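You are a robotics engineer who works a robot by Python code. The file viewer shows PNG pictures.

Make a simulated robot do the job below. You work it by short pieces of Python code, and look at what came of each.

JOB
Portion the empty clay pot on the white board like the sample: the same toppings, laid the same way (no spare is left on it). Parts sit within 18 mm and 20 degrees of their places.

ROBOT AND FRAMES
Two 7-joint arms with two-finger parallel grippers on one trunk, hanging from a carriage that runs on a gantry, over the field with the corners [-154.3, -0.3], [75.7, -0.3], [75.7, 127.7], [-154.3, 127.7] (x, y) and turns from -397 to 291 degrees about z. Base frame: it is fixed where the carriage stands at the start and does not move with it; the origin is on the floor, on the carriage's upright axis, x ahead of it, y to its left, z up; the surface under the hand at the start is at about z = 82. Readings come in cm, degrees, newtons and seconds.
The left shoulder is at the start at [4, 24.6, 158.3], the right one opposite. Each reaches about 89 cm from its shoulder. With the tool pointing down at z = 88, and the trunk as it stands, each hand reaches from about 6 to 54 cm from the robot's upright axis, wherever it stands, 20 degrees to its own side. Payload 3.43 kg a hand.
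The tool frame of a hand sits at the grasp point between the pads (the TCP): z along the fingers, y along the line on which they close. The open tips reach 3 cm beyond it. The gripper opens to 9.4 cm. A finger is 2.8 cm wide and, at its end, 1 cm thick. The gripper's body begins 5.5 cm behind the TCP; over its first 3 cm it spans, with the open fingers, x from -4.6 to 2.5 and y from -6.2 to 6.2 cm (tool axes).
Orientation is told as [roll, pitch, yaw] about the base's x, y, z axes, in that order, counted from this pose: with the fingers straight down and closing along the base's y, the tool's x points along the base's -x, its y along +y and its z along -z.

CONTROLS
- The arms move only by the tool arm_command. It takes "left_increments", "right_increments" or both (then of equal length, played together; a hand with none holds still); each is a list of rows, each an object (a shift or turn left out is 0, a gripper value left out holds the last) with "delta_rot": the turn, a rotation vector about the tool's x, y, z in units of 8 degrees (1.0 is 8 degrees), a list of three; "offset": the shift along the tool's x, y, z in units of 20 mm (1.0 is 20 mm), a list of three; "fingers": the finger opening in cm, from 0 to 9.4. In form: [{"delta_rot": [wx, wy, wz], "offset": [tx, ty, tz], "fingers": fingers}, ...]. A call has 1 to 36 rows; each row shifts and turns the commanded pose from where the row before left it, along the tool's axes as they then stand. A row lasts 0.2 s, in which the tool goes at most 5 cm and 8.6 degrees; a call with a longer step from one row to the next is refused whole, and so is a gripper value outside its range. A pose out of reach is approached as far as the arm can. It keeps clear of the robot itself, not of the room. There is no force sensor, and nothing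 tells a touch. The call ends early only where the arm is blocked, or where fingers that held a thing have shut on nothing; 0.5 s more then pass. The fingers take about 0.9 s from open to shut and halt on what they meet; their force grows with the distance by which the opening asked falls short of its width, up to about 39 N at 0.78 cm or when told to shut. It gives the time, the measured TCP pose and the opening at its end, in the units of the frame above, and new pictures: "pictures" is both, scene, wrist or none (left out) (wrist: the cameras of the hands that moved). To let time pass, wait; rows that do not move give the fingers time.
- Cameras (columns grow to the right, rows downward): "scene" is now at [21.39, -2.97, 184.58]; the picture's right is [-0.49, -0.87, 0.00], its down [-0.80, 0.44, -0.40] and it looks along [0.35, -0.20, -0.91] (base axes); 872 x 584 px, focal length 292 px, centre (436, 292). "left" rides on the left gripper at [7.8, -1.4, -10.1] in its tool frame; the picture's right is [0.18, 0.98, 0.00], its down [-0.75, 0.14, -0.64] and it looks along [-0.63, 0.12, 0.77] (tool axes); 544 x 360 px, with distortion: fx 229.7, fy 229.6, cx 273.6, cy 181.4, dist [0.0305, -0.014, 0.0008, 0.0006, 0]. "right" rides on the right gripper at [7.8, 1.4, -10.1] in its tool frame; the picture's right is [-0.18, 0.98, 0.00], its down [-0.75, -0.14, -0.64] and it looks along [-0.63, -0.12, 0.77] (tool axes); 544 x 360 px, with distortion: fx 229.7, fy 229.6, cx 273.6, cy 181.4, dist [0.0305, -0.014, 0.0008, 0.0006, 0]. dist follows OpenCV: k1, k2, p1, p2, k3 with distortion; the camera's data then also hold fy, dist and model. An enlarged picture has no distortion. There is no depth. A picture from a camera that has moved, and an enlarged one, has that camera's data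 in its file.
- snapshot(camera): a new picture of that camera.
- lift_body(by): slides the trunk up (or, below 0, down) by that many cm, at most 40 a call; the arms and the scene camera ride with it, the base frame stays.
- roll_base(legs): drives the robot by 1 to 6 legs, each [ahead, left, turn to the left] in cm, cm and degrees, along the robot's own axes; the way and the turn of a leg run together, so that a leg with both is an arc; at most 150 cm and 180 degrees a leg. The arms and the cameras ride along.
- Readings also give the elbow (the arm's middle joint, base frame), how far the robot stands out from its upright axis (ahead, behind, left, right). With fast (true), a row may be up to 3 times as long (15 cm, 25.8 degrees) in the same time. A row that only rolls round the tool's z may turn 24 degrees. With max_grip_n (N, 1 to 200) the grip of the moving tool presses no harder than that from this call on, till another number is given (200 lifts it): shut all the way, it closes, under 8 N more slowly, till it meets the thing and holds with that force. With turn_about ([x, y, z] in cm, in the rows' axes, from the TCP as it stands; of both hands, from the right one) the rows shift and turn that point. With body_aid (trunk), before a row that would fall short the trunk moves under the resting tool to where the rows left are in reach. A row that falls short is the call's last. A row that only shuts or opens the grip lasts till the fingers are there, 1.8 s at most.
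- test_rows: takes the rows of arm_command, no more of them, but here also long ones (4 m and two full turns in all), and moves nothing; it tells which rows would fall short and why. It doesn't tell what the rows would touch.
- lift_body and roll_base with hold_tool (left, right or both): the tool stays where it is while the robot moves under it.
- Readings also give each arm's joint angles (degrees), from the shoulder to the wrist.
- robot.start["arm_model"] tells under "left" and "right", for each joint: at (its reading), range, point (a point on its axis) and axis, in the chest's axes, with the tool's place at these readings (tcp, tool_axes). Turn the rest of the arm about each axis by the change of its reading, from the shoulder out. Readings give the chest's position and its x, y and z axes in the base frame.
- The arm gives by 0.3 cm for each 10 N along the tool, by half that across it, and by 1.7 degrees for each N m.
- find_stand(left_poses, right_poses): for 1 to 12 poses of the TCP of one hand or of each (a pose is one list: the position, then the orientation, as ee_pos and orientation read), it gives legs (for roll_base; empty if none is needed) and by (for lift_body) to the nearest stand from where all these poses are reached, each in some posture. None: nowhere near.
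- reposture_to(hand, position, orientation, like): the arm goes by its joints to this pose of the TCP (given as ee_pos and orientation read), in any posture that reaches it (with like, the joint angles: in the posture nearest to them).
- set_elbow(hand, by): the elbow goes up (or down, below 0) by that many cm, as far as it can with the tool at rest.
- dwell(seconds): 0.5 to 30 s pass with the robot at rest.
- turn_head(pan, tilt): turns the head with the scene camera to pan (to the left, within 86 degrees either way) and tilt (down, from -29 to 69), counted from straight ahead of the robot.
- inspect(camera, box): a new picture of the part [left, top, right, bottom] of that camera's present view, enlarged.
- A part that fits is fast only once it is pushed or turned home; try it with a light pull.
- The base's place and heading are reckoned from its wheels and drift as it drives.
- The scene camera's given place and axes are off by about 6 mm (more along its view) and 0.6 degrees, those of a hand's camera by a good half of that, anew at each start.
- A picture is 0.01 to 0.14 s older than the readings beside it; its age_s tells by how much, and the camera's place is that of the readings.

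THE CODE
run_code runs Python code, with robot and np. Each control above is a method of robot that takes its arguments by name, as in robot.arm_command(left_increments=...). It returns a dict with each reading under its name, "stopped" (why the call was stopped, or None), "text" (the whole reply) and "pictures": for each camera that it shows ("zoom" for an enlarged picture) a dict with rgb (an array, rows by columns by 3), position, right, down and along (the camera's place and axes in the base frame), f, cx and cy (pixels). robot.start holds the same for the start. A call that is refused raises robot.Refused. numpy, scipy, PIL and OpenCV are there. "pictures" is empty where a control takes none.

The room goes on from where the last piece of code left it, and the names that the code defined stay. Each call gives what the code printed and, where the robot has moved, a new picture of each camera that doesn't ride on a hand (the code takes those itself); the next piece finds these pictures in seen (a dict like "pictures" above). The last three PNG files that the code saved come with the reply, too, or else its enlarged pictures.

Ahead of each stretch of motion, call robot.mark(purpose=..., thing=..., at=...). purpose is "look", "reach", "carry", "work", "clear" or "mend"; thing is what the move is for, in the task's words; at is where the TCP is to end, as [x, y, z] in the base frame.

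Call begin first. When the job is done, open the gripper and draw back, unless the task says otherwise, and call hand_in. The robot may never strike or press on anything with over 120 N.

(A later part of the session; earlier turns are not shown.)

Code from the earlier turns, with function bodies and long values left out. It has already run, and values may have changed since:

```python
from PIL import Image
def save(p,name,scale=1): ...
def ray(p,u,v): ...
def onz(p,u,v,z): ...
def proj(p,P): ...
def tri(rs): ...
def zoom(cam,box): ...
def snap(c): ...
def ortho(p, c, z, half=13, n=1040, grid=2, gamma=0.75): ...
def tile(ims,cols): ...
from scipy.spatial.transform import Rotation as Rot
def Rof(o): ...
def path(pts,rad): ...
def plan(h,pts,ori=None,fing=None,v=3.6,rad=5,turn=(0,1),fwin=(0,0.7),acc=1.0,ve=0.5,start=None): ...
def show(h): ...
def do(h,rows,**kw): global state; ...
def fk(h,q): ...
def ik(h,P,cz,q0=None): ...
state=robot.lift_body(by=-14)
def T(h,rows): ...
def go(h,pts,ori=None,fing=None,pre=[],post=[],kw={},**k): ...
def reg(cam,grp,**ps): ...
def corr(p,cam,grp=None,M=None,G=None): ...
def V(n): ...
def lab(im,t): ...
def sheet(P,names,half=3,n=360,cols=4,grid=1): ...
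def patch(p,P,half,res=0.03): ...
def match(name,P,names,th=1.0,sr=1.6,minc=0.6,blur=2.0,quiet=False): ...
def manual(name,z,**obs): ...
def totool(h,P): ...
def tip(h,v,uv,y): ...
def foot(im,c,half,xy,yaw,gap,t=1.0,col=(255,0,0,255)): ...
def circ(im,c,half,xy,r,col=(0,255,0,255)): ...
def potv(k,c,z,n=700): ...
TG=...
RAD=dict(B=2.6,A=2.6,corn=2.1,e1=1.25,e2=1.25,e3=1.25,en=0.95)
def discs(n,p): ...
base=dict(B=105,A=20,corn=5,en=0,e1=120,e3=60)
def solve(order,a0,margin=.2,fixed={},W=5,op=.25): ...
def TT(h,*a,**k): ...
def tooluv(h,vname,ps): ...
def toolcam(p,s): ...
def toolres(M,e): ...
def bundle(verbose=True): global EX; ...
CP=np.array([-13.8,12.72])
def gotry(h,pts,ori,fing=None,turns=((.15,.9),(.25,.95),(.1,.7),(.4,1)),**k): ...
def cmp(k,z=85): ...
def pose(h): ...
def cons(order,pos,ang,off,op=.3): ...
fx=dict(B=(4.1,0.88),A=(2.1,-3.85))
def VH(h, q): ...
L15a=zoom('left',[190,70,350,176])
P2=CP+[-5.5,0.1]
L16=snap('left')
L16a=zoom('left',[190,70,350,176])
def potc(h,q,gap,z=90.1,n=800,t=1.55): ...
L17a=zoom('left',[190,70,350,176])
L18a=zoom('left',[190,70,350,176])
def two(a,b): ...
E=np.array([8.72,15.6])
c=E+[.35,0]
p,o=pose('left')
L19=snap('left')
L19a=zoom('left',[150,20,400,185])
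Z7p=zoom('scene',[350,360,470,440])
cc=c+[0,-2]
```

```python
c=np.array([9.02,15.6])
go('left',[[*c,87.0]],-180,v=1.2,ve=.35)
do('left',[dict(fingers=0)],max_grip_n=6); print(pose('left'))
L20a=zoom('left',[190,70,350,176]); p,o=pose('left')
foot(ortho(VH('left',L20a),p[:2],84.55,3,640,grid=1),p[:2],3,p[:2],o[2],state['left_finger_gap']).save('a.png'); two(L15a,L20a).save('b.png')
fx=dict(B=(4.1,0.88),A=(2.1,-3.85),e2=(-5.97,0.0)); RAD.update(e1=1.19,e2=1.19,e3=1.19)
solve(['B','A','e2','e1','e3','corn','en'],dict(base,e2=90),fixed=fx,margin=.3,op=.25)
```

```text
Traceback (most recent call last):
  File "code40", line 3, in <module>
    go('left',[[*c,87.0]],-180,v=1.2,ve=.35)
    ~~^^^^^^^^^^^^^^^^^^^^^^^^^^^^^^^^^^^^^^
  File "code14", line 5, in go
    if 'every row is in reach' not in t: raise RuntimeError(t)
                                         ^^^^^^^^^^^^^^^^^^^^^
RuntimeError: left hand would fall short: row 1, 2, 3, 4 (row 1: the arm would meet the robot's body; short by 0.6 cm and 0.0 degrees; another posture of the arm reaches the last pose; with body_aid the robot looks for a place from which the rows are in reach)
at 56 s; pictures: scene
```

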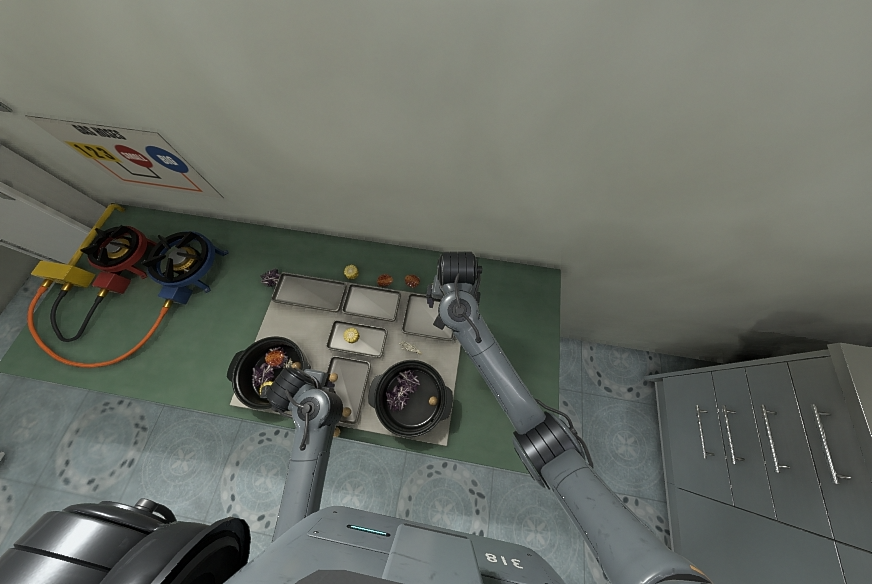

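```python
print(state['text'])
for ori in ([0,0,-180],[0,0,-176],[0,0,-184],[0,2,-180],[0,-2,-180],[0,5,-180],[0,-5,-180],[2,0,-180],[-2,0,-180]):
    print(ori,TT('left',[[*c,87.0]],ori,v=1.2,ve=.35))
print(TT('left',[[*c,87.0]],-180,v=3,ve=3))
print(TT('left',[[*c,87.0]],-180,v=.3,ve=.3))
```

```text
t: 56.0
left_ee_pos: [9.04, 15.6, 89.82]
left_orientation: [-0.2, 0.2, -179.9]
left_finger_gap: 3.33
left_joint angles: [-31.5, -10.0, 6.7, 119.2, 58.1, -83.9, -158.3]
left_elbow: [-2.72, 46.05, 114.39]
right_ee_pos: [-20.72, -10.86, 101.46]
right_orientation: [0.0, 0.0, -90.5]
right_finger_gap: 9.41
right_joint angles: [21.0, -6.8, -41.6, 84.3, 32.1, -107.0, 10.3]
right_elbow: [-41.05, 17.45, 114.02]
left joints allow a turn about the tool's z of: [0.0, -350.0]
trunk travel left (down, up): [-59.7, 18.4]
robot x, y, heading: [-22.19, 35.48, -90.7]
stands out: [50.9, 17.8, 41.7, 31.0]
chest position: [-22.02, 35.38, 144.44]
chest axes: [[-0.0091, -1.0, -0.0001], [1.0, -0.0091, 0.0001], [-0.0001, -0.0001, 1.0]]
head pan, tilt: [10.0, 68.7]
[0, 0, -180] (4, "left hand would fall short: row 1, 2, 3, 4 (row 1: the arm would meet the robot's body; short by 0.6 cm and 0.0 degrees; another posture of the arm re")
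[0, 0, -176] (4, "left hand would fall short: row 1, 2, 3, 4 (row 1: the arm would meet the robot's body; short by 0.6 cm and 1.0 degrees; another posture of the arm re")
[0, 0, -184] (4, "left hand would fall short: row 1, 2, 3, 4 (row 1: the arm would meet the robot's body; short by 0.6 cm and 1.0 degrees; another posture of the arm re")
[0, 2, -180] (4, "left hand would fall short: row 1, 2, 3, 4 (row 1: the arm would meet the robot's body; short by 0.6 cm and 0.0 degrees; another posture of the arm re")
[0, -2, -180] (4, "left hand would fall short: row 1, 2, 3, 4 (row 1: the arm would meet the robot's body; short by 0.6 cm and 0.0 degrees; another posture of the arm re")
[0, 5, -180] (4, "left hand would fall short: row 1, 2, 3, 4 (row 1: the arm would meet the robot's body; short by 0.6 cm and 1.0 degrees; another posture of the arm re")
[0, -5, -180] (4, "left hand would fall short: row 1, 2, 3, 4 (row 1: the arm would meet the robot's body; short by 0.6 cm and 1.0 degrees; another posture of the arm re")
[2, 0, -180] (4, "left hand would fall short: row 1, 2, 3, 4 (row 1: the arm would meet the robot's body; short by 0.6 cm and 0.0 degrees; another posture of the arm re")
[-2, 0, -180] (4, "left hand would fall short: row 1, 2, 3, 4 (row 1: the arm would meet the robot's body; short by 0.6 cm and 0.0 degrees; another posture of the arm re")
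(2, "left hand would fall short: row 1, 2 (row 1: the arm would meet the robot's body; short by 1.5 cm and 0.0 degrees; another posture of the arm reaches ")
(10, "left hand would fall short: row 5 (row 5: the arm would meet the robot's body; short by 0.3 cm and 0.0 degrees; another posture of the arm reaches the")
at 56 s; pictures: scene
```

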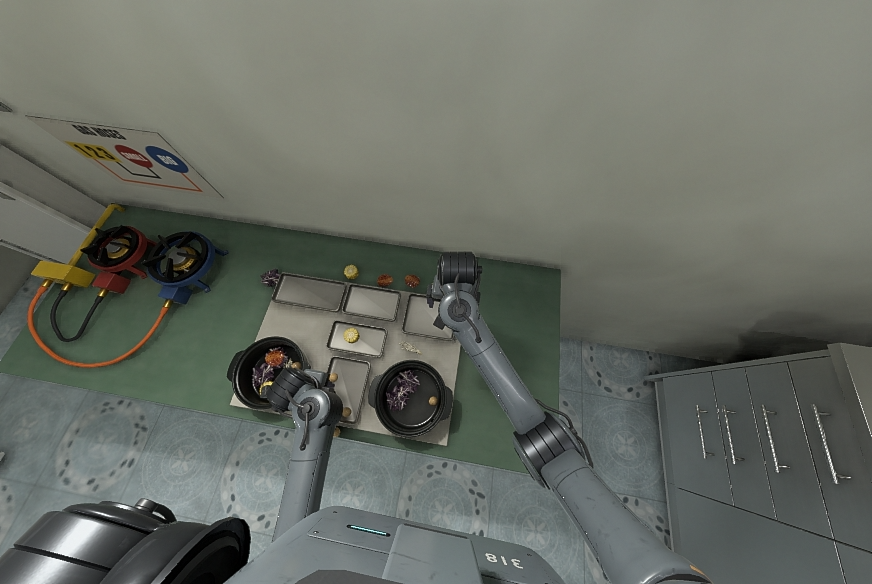

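```python
P1=CP+[-4.0,-3.25]
for ori in ([0,0,-180],[0,3,-180],[0,-3,-180],[0,6,-180]):
  for v in (.22,.28,.36,.5):
    r1=plan('left',[[*c,87.0]],ori,v=v,ve=v)
    t=robot.test_rows(left_increments=r1)['text']; s=''
    if 'every' in t:
        r2=plan('left',[[*c,88.5],[-1,14,95.2],[*P1,95.2],[*P1,90]],-152,rad=4,turn=(.05,.85),start=(np.array([*c,87.0]),np.array(ori,float)))
        s=robot.test_rows(left_increments=(r1+r2)[:36])['text'][:130]
    print(ori,v,len(r1),t[:90],'|',s)
```

```text
[0, 0, -180] 0.22 13 every row is in reach | every row is in reach
[0, 0, -180] 0.28 10 left hand would fall short: row 5 (row 5: the arm would meet the robot's body; short by 0. | 
[0, 0, -180] 0.36 8 left hand would fall short: row 1, 2, 3, 4, 5, 6, 7, 8 (row 1: the arm would meet the robo | 
[0, 0, -180] 0.5 6 left hand would fall short: row 1, 2, 3, 4, 5, 6 (row 1: the arm would meet the robot's bo | 
[0, 3, -180] 0.22 13 every row is in reach | every row is in reach
[0, 3, -180] 0.28 10 left hand would fall short: row 5 (row 5: the arm would meet the robot's body; short by 0. | 
[0, 3, -180] 0.36 8 left hand would fall short: row 1, 2, 3, 4, 5, 6, 7, 8 (row 1: the arm would meet the robo | 
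[0, 3, -180] 0.5 6 left hand would fall short: row 1, 2, 3, 4, 5, 6 (row 1: the arm would meet the robot's bo | 
[0, -3, -180] 0.22 13 every row is in reach | left hand would fall short: row 23 (row 23: the arm would meet the robot's body; short by 1.6 cm and 1.0 degrees; another posture 
[0, -3, -180] 0.28 10 left hand would fall short: row 5 (row 5: the arm would meet the robot's body; short by 0. | 
[0, -3, -180] 0.36 8 left hand would fall short: row 1, 2, 3, 4, 5, 6, 7, 8 (row 1: the arm would meet the robo | 
[0, -3, -180] 0.5 6 left hand would fall short: row 1, 2, 3, 4, 5, 6 (row 1: the arm would meet the robot's bo | 
[0, 6, -180] 0.22 13 every row is in reach | every row is in reach
[0, 6, -180] 0.28 10 left hand would fall short: row 5 (row 5: the arm would meet the robot's body; short by 0. | 
[0, 6, -180] 0.36 8 left hand would fall short: row 1, 2, 3, 4, 5, 6, 7, 8 (row 1: the arm would meet the robo | 
[0, 6, -180] 0.5 6 left hand would fall short: row 1, 2, 3, 4, 5, 6 (row 1: the arm would meet the robot's bo |
at 56 s; pictures: scene
```

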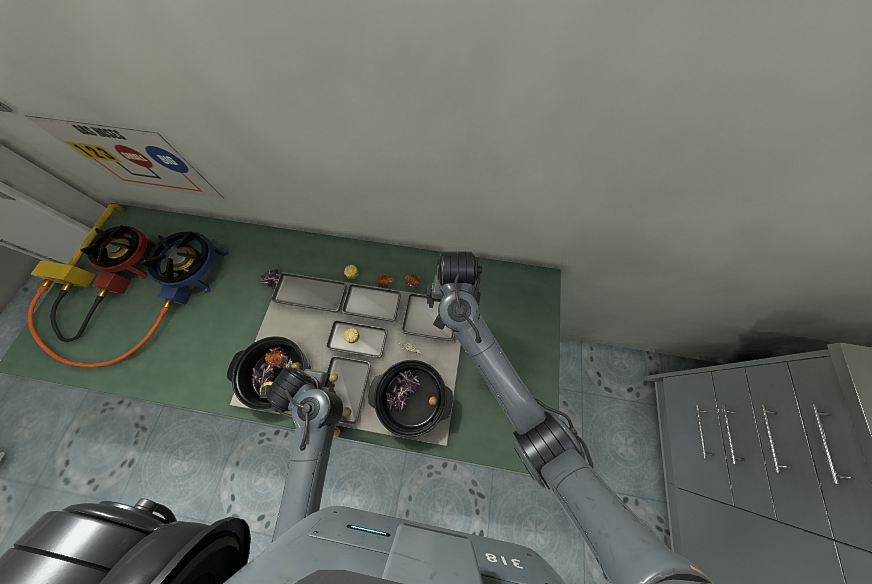

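```python
go('left',[[*c,87.0]],[0,3,-180],v=.22,ve=.22); print(pose('left'))
L20a=zoom('left',[190,70,350,176]); p,o=pose('left')
foot(ortho(VH('left',L20a),p[:2],84.55,3,640,grid=1),p[:2],3,p[:2],o[2],state['left_finger_gap']).save('a.png'); two(L15a,L20a).save('b.png')
fx=dict(B=(4.1,0.88),A=(2.1,-3.85),e2=(-5.97,0.0)); RAD.update(e1=1.19,e2=1.19,e3=1.19)
solve(['B','A','e2','e1','e3','corn','en'],dict(base,e2=90),fixed=fx,margin=.3,op=.25)
```

```text
t 58.7 left [9.01, 15.58, 89.84] [-0.2, 0.2, -179.9] gap 3.33 J [-31.6, -10.0, 6.6, 119.2, 58.1, -83.9, -158.2] elbow [-3.01, 46.1, 114.52] chest [-22.03, 35.38, 144.43] stopped None
(array([ 9.  , 15.62, 89.73]), array([  -0.22,    0.26, -179.89]))
['B', 'A', 'e2', 'e1', 'e3', 'corn', 'en'] cost 0.57
   B [4.1  0.88] d0.48 a105 o-0.0 | A [ 2.1  -3.85] d0.30 a8 o-0.0 | e2 [-5.97  0.  ] d0.68 a45 o0.0 | e1 [-4.22 -3.45] d0.87 a117 o-0.2 | e3 [-4.27  3.5 ] d0.74 a63 o-0.3 | corn [0.41 4.69] d0.24 a9 o-0.1 | en [-1.83 -0.48] d0.23 a0 o0.3
    [(('e1', 'finger', 'e2'), 0.24), (('e3', 'finger', 'e2'), 0.26), (('corn', 'wall hi'), 0.3), (('corn', 'finger', 'B'), 0.3), (('en', 'e1'), 0.3), (('e3', 'wall lo'), 0.3), (('en', 'finger', 'A'), 0.3), (('corn', 'finger', 'e3'), 0.3), (('e1', 'wall lo'), 0.3), (('en', 'corn'), 0.3), (('e3', 'wall hi'), 0.31), (('en', 'e1'), 0.32)]
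at 59 s; pictures: scene, a.png, b.png
```

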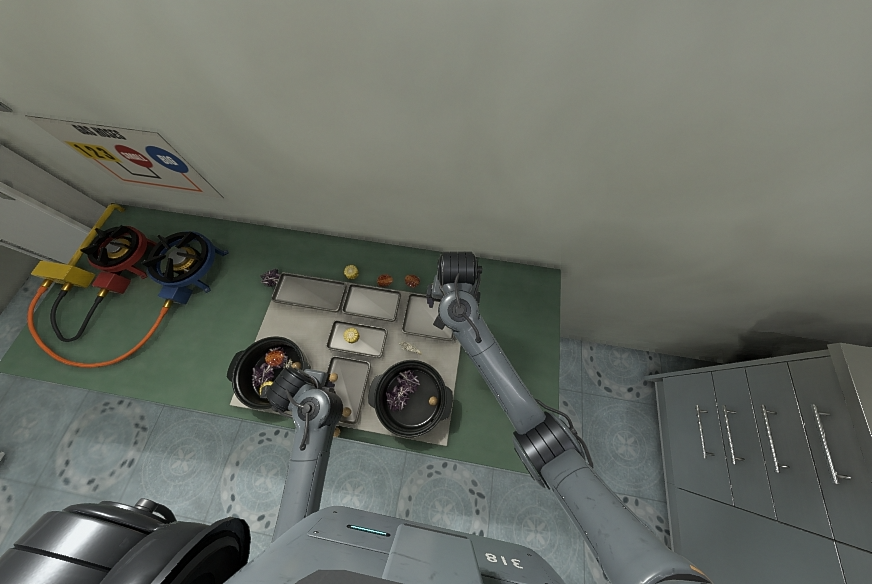

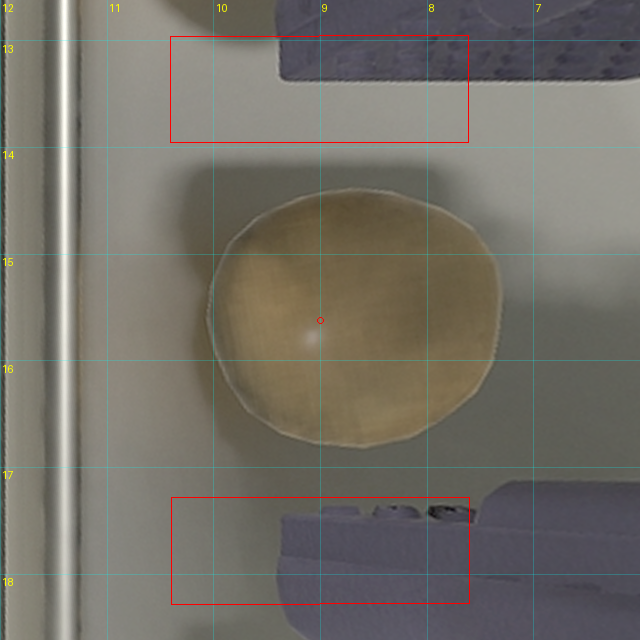

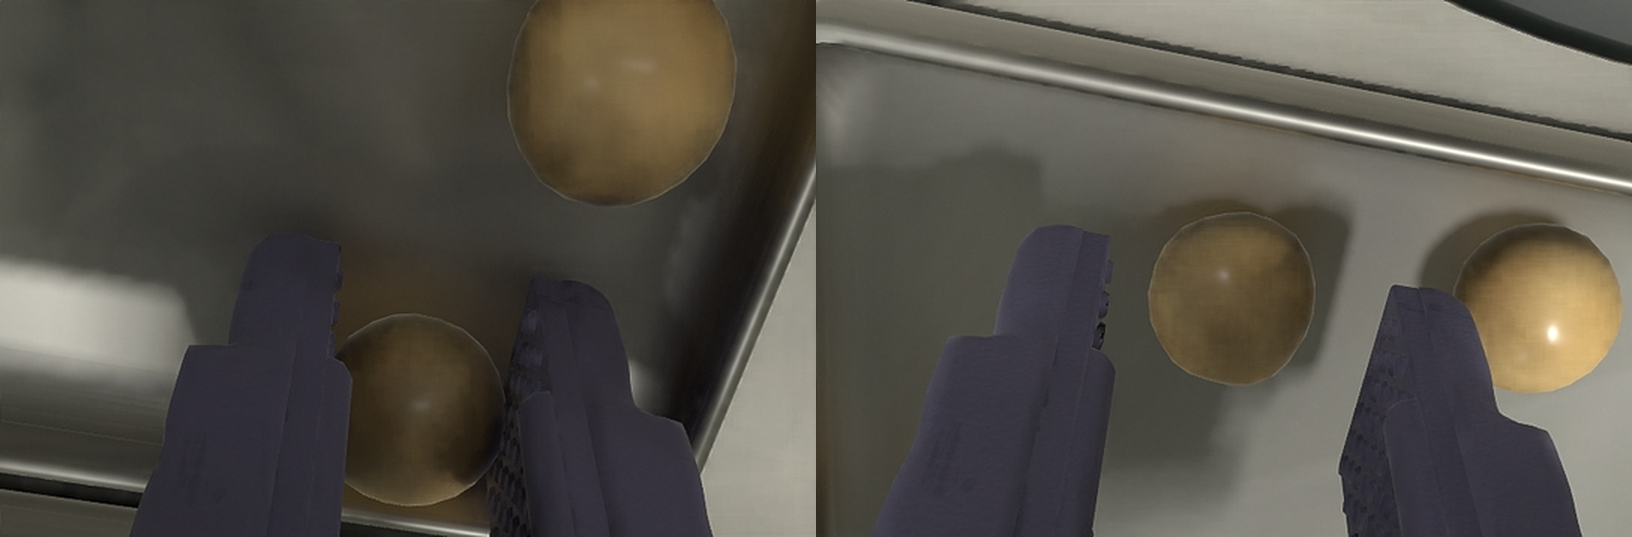

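```python
def line(h,seq):
    pp,o=pose(h);Rp=Rof(o);rows=[]
    for P in seq:
        p=np.array(P[:3],float);R=Rof(P[3:]);rows.append(dict(offset=(Rp.T@(p-pp)/2).tolist(),delta_rot=(Rot.from_matrix(Rp.T@R).as_rotvec(degrees=True)/8).tolist()));pp=p;Rp=R
    return rows
for a in (3,5,8):
  for z1 in (89.7,89.3):
    rows=line('left',[[*c,z1,0,a,-180]]+[[*c,z,0,a,-180] for z in (88.6,87.9,87.4,87.0)])
    print(a,z1,robot.test_rows(left_increments=rows)['text'][:160])
for a in (0,3,5,8): 
    q,e=ik('left',[*c,87,0,a,-180],144.4); print(a,q,fk('left',q)[2][3])
print(fk('left',state['left_joint angles'])[2][3])
```

```text
3 89.7 left hand would fall short: row 2 (row 2: the arm would meet the robot's body; short by 0.4 cm and 0.0 degrees; another posture of the arm reaches the last pose
3 89.3 left hand would fall short: row 2 (row 2: the arm would meet the robot's body; short by 0.4 cm and 0.0 degrees; another posture of the arm reaches the last pose
5 89.7 left hand would fall short: row 4 (row 4: the arm would meet the robot's body; short by 0.4 cm and 0.0 degrees; another posture of the arm reaches the last pose
5 89.3 left hand would fall short: row 4 (row 4: the arm would meet the robot's body; short by 0.4 cm and 0.0 degrees; another posture of the arm reaches the last pose
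8 89.7 every row is in reach
8 89.3 every row is in reach
0 [ -28.23  -20.04   16.11  114.87   48.54  -77.78 -161.27] [ -8.55  13.83 -29.72]
3 [ -30.16  -16.71   11.2   114.88   51.19  -75.49 -158.15] [ -9.74  15.47 -29.74]
5 [ -31.08  -14.22    7.82  114.71   53.86  -74.09 -156.64] [-10.36  16.72 -29.81]
8 [ -31.73  -10.64    2.96  114.17   59.1   -72.   -155.69] [-10.87  18.53 -29.98]
[-10.87  19.1  -30.09]
at 59 s; pictures: scene
```

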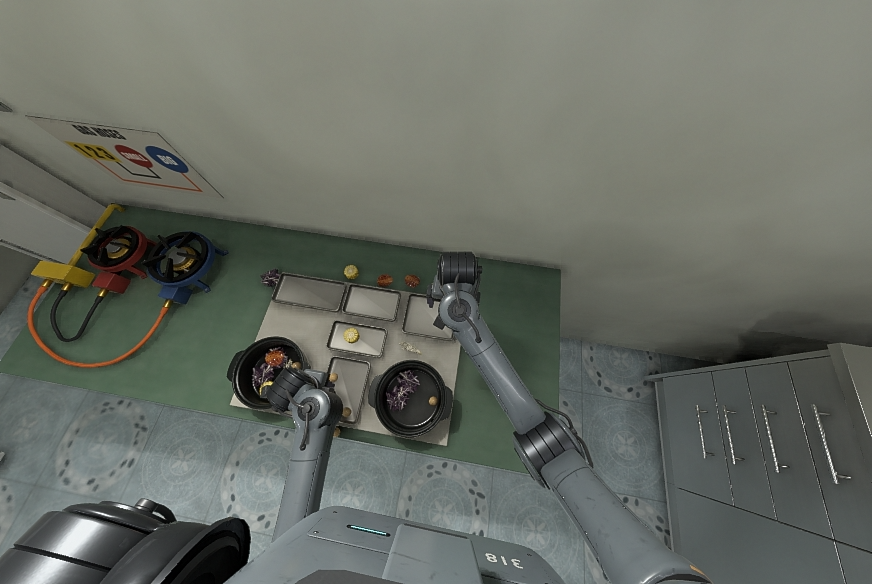

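```python
rows=line('left',[[8.8,15.6,89.4,0,5,-180],[8.65,15.6,88.7,0,8,-180],[8.6,15.6,88.0,0,9,-180],[8.6,15.6,87.45,0,9,-180],[8.6,15.6,87.05,0,9,-180]])
t=robot.test_rows(left_increments=rows)['text']; print(t); assert 'every' in t
do('left',rows); print(pose('left'))
L20a=zoom('left',[190,70,350,176]); p,o=pose('left')
two(L15a,L20a).save('b.png')
```

```text
every row is in reach
t 60.1 left [8.63, 15.51, 87.17] [0.2, 8.7, 179.8] gap 3.33 J [-34.1, -3.0, -2.8, 115.0, 55.0, -74.5, -143.1] elbow [0.74, 47.25, 114.71] chest [-22.2, 35.4, 144.45] stopped None
(array([ 8.58, 15.53, 87.12]), array([  0.17,   8.74, 179.74]))
at 60 s; pictures: scene, b.png
```

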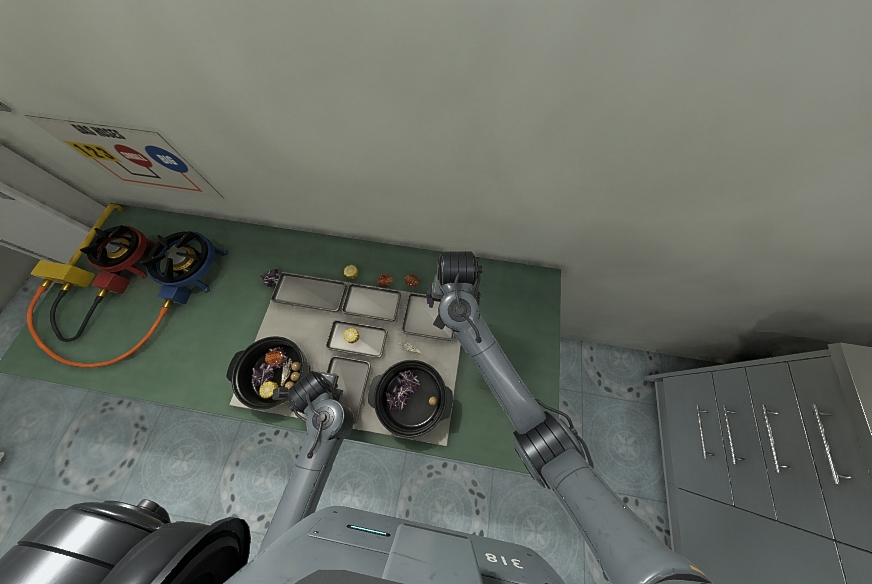

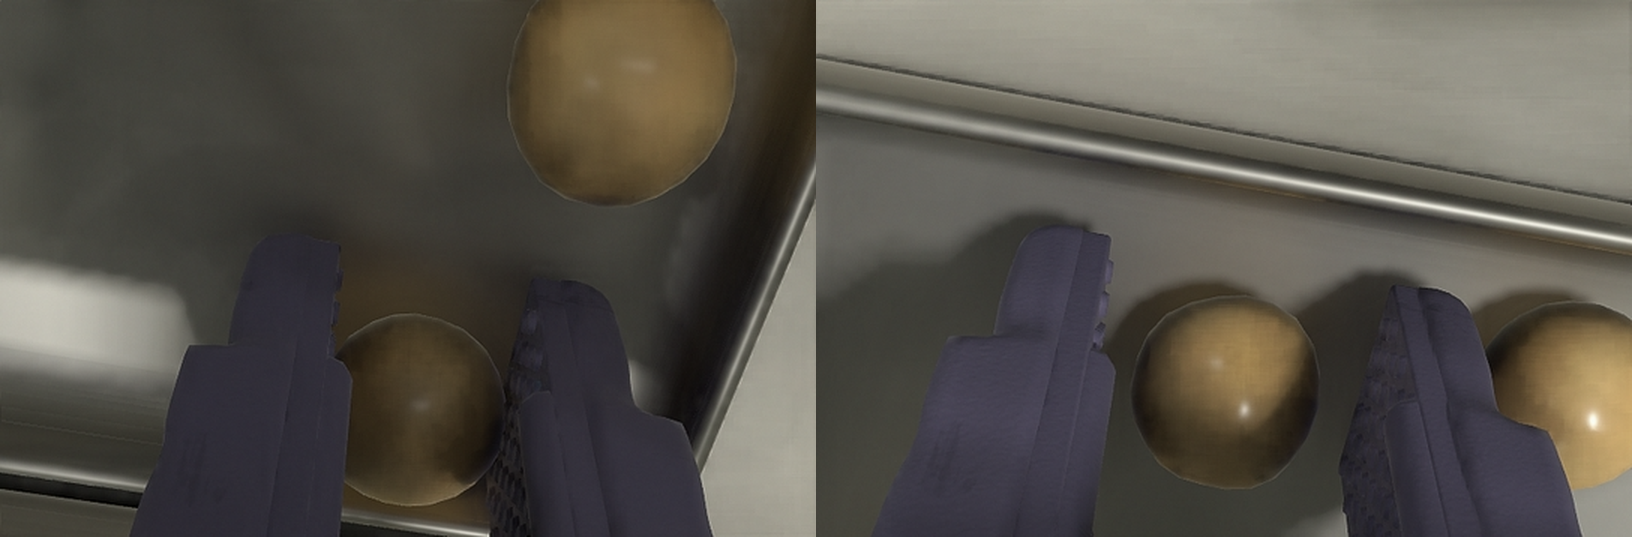

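```python
do('left',[dict(fingers=0)],max_grip_n=6)
L21a=zoom('left',[190,70,350,176])
assert 2.1<state['left_finger_gap']<2.5
P1=CP+[-3.98,-3.36]; p,o=pose('left')
robot.mark(purpose='carry',thing='far egg into the clay pot',at=[*P1.tolist(),87.7])
gotry('left',[[p[0]-.3,p[1],91],[0,13.7,95.3],[*P1,95.3],[*P1,89.8]],-153,rad=4,turns=((.2,.85),(.3,.9),(.1,.8)))
L22=snap('left'); L22a=zoom('left',[190,70,350,176]); L22b=zoom('left',[130,30,430,228]); print(pose('left')); p,o=pose('left')
def near(h,q,gap,z=85.17,half=5,n=800,discs_=()):
    p,o=pose(h);im=ortho(VH(h,q),p[:2],z,half,n,grid=1,gamma=.6);foot(im,p[:2],half,p[:2],o[2],gap,1.05);circ(im,p[:2],half,CP,7.7)
    for q,r in discs_: circ(im,p[:2],half,CP+q,r)
    return im
tile([potc('left',L22,2.8),near('left',L22b,2.8,discs_=[((-5.97,0),1.19)])],2).save('a.png'); two(L21a,L22a).save('b.png')
```

```text
t 61.5 left [8.58, 15.53, 87.19] [0.2, 8.8, 179.8] gap 2.23 J [-34.2, -2.7, -3.2, 115.0, 55.3, -74.4, -142.9] elbow [0.75, 47.79, 114.63] chest [-22.2, 35.4, 144.45] stopped None
t 64.7 left [-17.84, 9.5, 89.76] [0.1, 0.0, -153.3] gap 2.23 J [-4.2, 11.5, -57.8, 103.5, 57.7, -92.9, -62.0] elbow [6.65, 31.95, 110.46] chest [-22.21, 35.4, 144.5] stopped None
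(array([-17.83,   9.48,  89.7 ]), array([   0.06,    0.12, -153.31]))
at 65 s; pictures: scene, a.png, b.png
```

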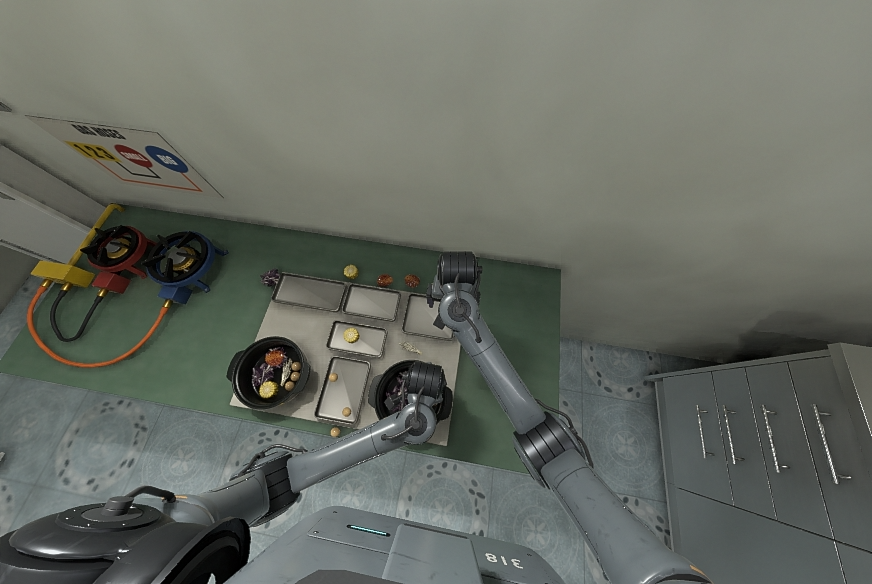

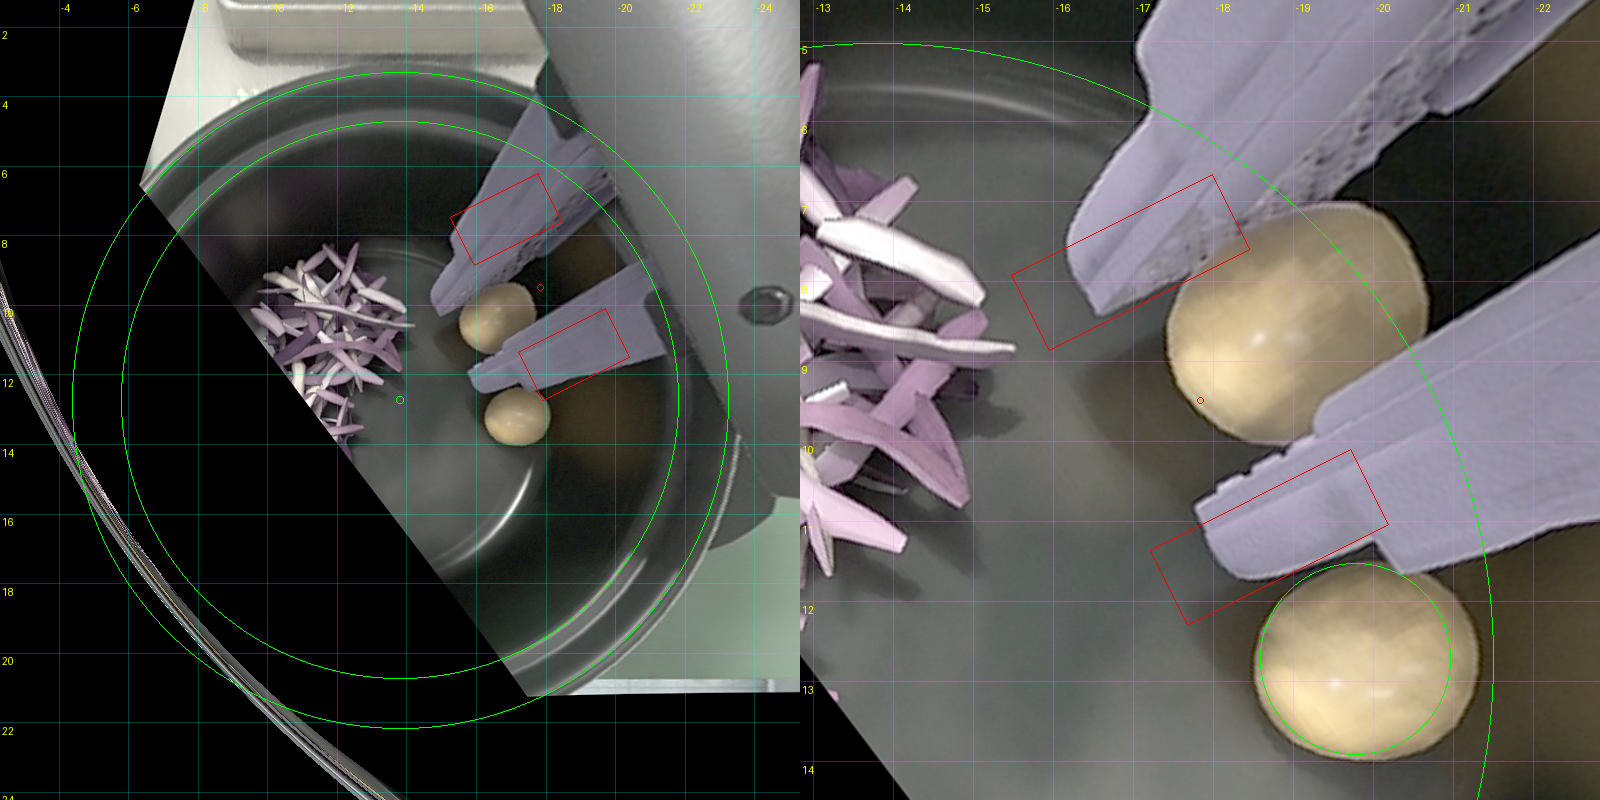

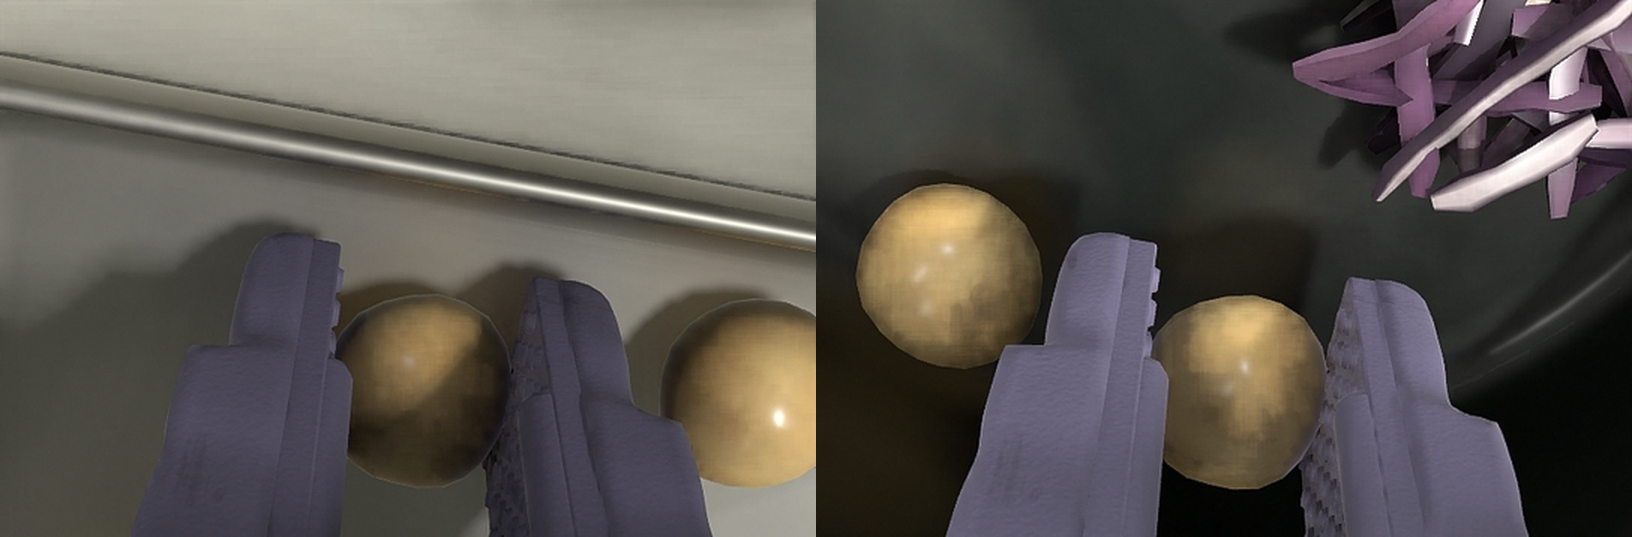

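```python
P1=np.array([-17.75,9.3])
go('left',[[*P1,89.2],[*P1,87.7]],-153,v=.8,ve=.35); print(pose('left'))
L23a=zoom('left',[190,70,350,176])
assert pose('left')[0][2]<87.95
robot.mark(purpose='clear',thing='far egg',at=[*P1.tolist(),95])
do('left',[dict(fingers=2.8)])
L24a=zoom('left',[190,70,350,176]); L24b=zoom('left',[130,30,430,228])
two(L23a,L24a).save('a.png'); near('left',L24b,2.8,discs_=[((-5.97,0),1.19),(TG['e1'],1.19)]).save('b.png')
p,o=pose('left')
for E,yaw in (((9.35,11.17),0),((9.35,11.17),-10),((3.1,19.37),-90)):
    for turn in ((.15,.85),(.3,.9)):
        print(E,yaw,turn,TT('left',[[p[0],p[1],95.2],[*E,95.2],[*E,87]],yaw,rad=3.5,turn=turn))
```

```text
t 65.7 left [-17.67, 9.05, 87.85] [0.0, 0.1, -152.8] gap 2.23 J [-7.6, 7.9, -52.3, 100.0, 55.6, -88.5, -65.2] elbow [4.62, 33.63, 110.78] chest [-22.14, 35.37, 144.28] stopped None
(array([-17.71,   9.15,  87.81]), array([  -0.03,    0.13, -152.84]))
t 66.4 left [-17.61, 9.15, 87.62] [-0.1, 0.2, -152.8] gap 2.83 J [-7.8, 7.8, -52.1, 99.9, 55.5, -88.3, -65.3] elbow [4.37, 33.8, 110.6] chest [-22.15, 35.37, 144.26] stopped None
(9.35, 11.17) 0 (0.15, 0.85) (26, 'every row is in reach')
(9.35, 11.17) 0 (0.3, 0.9) (27, 'every row is in reach')
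(9.35, 11.17) -10 (0.15, 0.85) (25, 'every row is in reach')
(9.35, 11.17) -10 (0.3, 0.9) (26, 'every row is in reach')
(3.1, 19.37) -90 (0.15, 0.85) (15, 'every row is in reach')
(3.1, 19.37) -90 (0.3, 0.9) (16, 'every row is in reach')
at 66 s; pictures: scene, a.png, b.png
```

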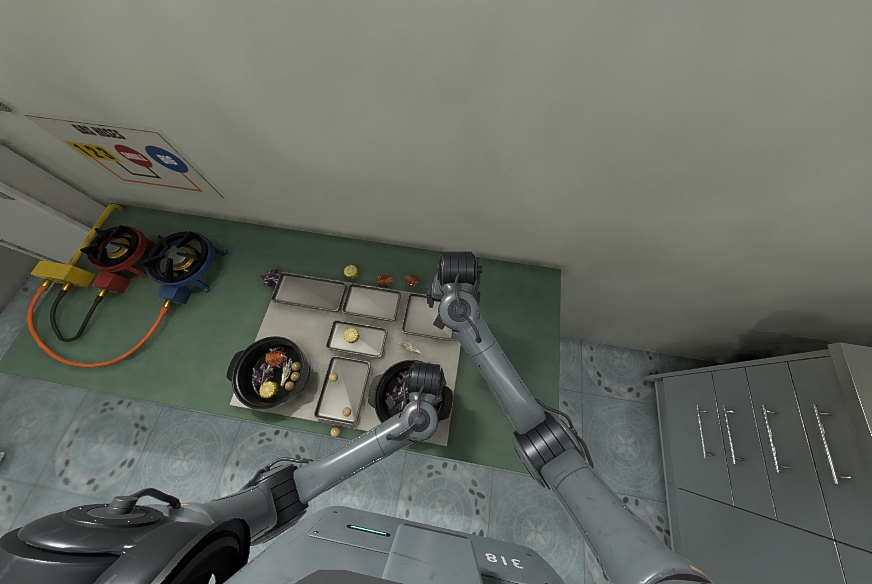

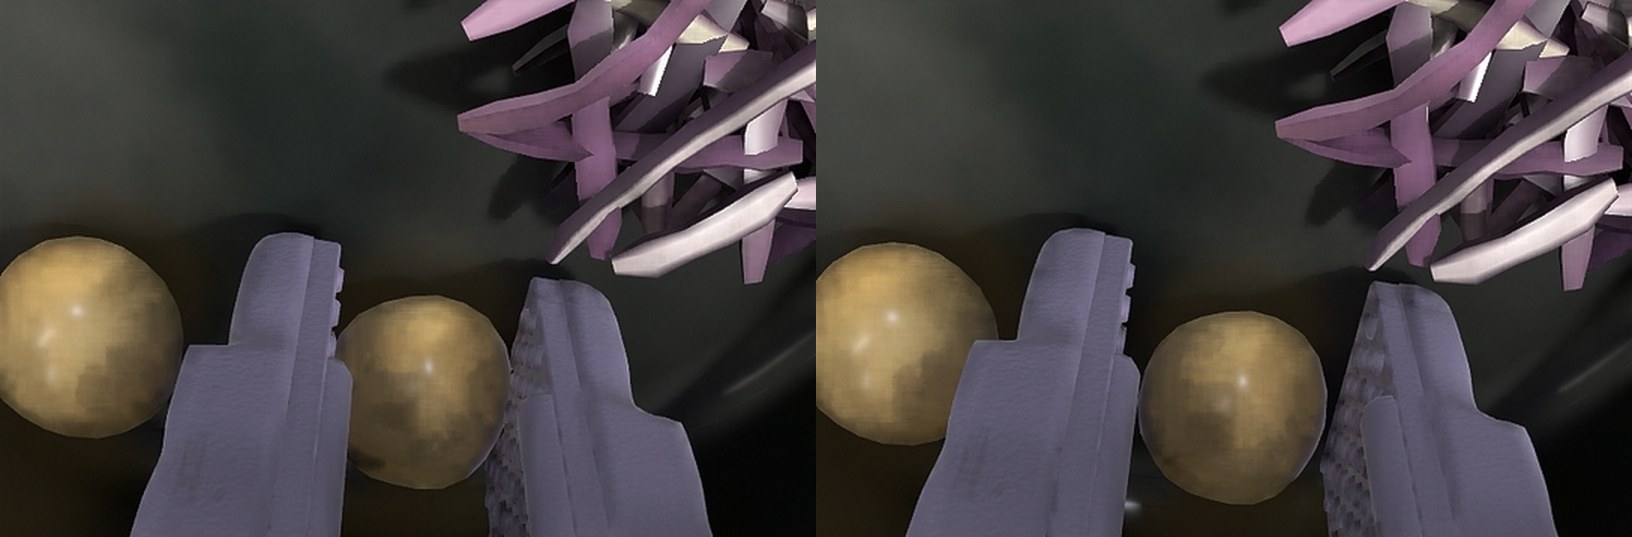

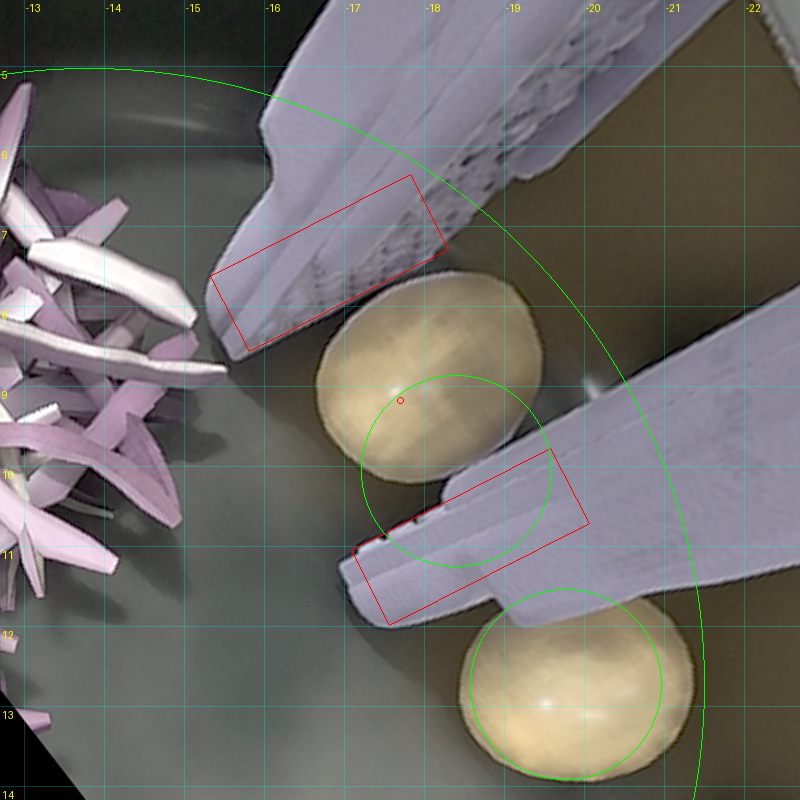

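```python
E=np.array([3.12,19.37]); c=E+[.1,-.3]; p,o=pose('left'); P3=CP+[-4.0,3.36]
r1=plan('left',[[p[0],p[1],95.2],[*c,95.2],[*c,87]],-90,rad=3.5,turn=(.2,.85))
r2=plan('left',[[*c,95.2],[*P3,95.2],[*P3,87.7]],-27,rad=3.5,turn=(.15,.8),start=(np.array([*c,87.]),np.array([0,0,-90.])))
t=robot.test_rows(left_increments=r1+r2)['text']; print(len(r1),len(r2),t); assert 'every' in t
robot.mark(purpose='reach',thing='third egg in the tray',at=[*c.tolist(),87.0])
gotry('left',[[p[0],p[1],95.2],[*c,95.2],[*c,89.8]],-90,3.15,fwin=(.35,1),rad=3.5,turns=((.2,.85),),ve=.35)
L25=snap('left'); L25a=zoom('left',[150,20,400,185]); print(pose('left'))
Z8p=zoom('scene',[350,360,470,440]); reg('scene','s3',Z8p=Z8p)
tile([circ(foot(ortho(VH('left',L25a),c,z,4.5,700,grid=1),c,4.5,c,-90,3.15,1.05),c,4.5,E,1.2) for z in (84.55,85.1)],2).save('a.png')
cmp('Z8p',85.2).save('b.png')
```

```text
16 15 every row is in reach
t 71.0 left [3.24, 18.95, 89.77] [-0.1, -0.2, -89.9] gap 3.13 J [-44.8, -7.4, -1.9, 125.0, 32.6, -77.9, -35.1] elbow [-1.74, 52.53, 118.19] chest [-22.08, 35.51, 144.31] stopped None
(array([ 3.25, 18.99, 89.72]), array([ -0.1 ,  -0.19, -89.82]))
at 71 s; pictures: scene, a.png, b.png
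```

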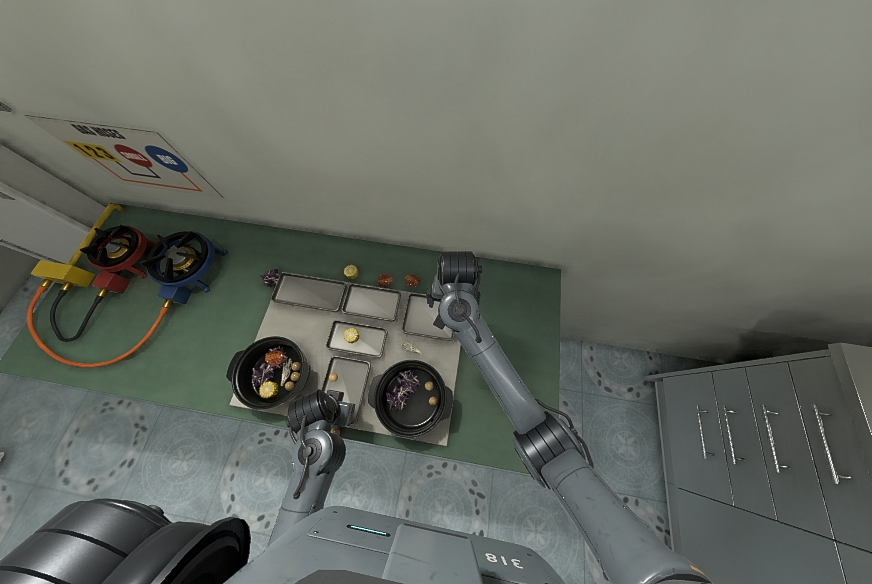

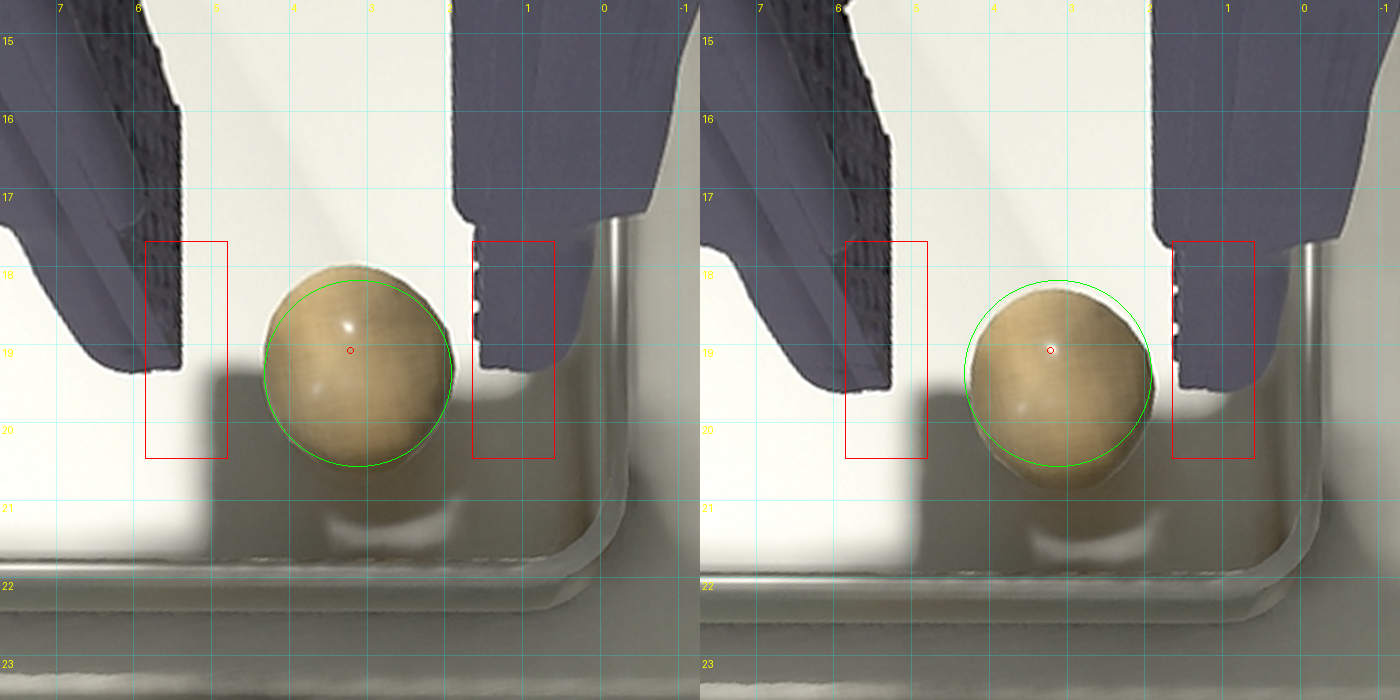

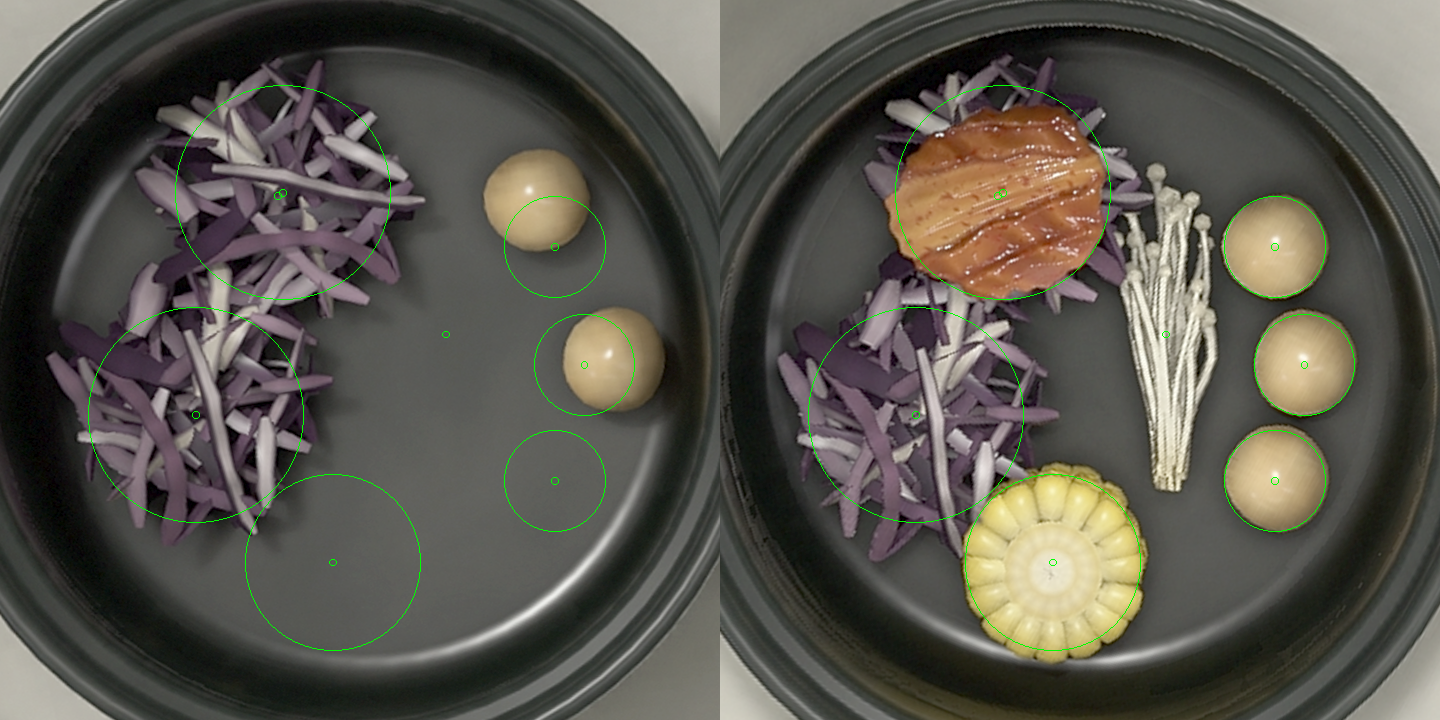

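```python
c=np.array([3.14,19.0])
go('left',[[*c,87.0]],-90,v=1.2,ve=.35)
assert pose('left')[0][2]<87.25
do('left',[dict(fingers=0)],max_grip_n=6); pk=pose('left'); print(pk)
L26a=zoom('left',[190,70,350,176])
assert 2.1<state['left_finger_gap']<2.5
P3=CP+[-4.02,3.3]; p,o=pose('left')
robot.mark(purpose='carry',thing='near egg into the clay pot',at=[*P3.tolist(),87.7])
gotry('left',[[p[0],p[1],95.3],[*P3,95.3],[*P3,89.8]],-27,rad=3.5,turns=((.15,.8),(.25,.85),(.1,.7)))
L27=snap('left'); L27a=zoom('left',[190,70,350,176]); L27b=zoom('left',[130,30,430,228]); print(pose('left'))
tile([potc('left',L27,2.8),near('left',L27b,2.8,discs_=[((-6.0,-0.03),1.19)])],2).save('a.png'); two(L26a,L27a).save('b.png')
```

```text
t 72.6 left [3.18, 18.99, 87.09] [-0.1, -0.2, -90.2] gap 3.13 J [-44.7, -7.9, 2.3, 120.4, 15.0, -74.6, -21.4] elbow [-1.78, 52.56, 118.4] chest [-22.08, 35.51, 144.36] stopped None
t 74.5 left [3.17, 18.98, 87.09] [-0.1, -0.2, -90.2] gap 2.16 J [-44.7, -8.0, 2.3, 120.4, 15.0, -74.6, -21.5] elbow [-1.78, 52.56, 118.4] chest [-22.08, 35.51, 144.35] stopped None
(array([ 3.11, 19.02, 87.07]), array([ -0.1 ,  -0.16, -90.2 ]))
t 78.0 left [-17.67, 15.94, 89.69] [0.0, -0.1, -26.9] gap 2.16 J [-11.0, 19.9, -60.0, 112.5, 31.1, -90.0, 94.5] elbow [11.19, 35.56, 111.82] chest [-22.08, 35.51, 144.36] stopped None
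(array([-17.7 ,  16.04,  89.67]), array([ -0.03,  -0.09, -26.95]))
at 78 s; pictures: scene, a.png, b.png
```

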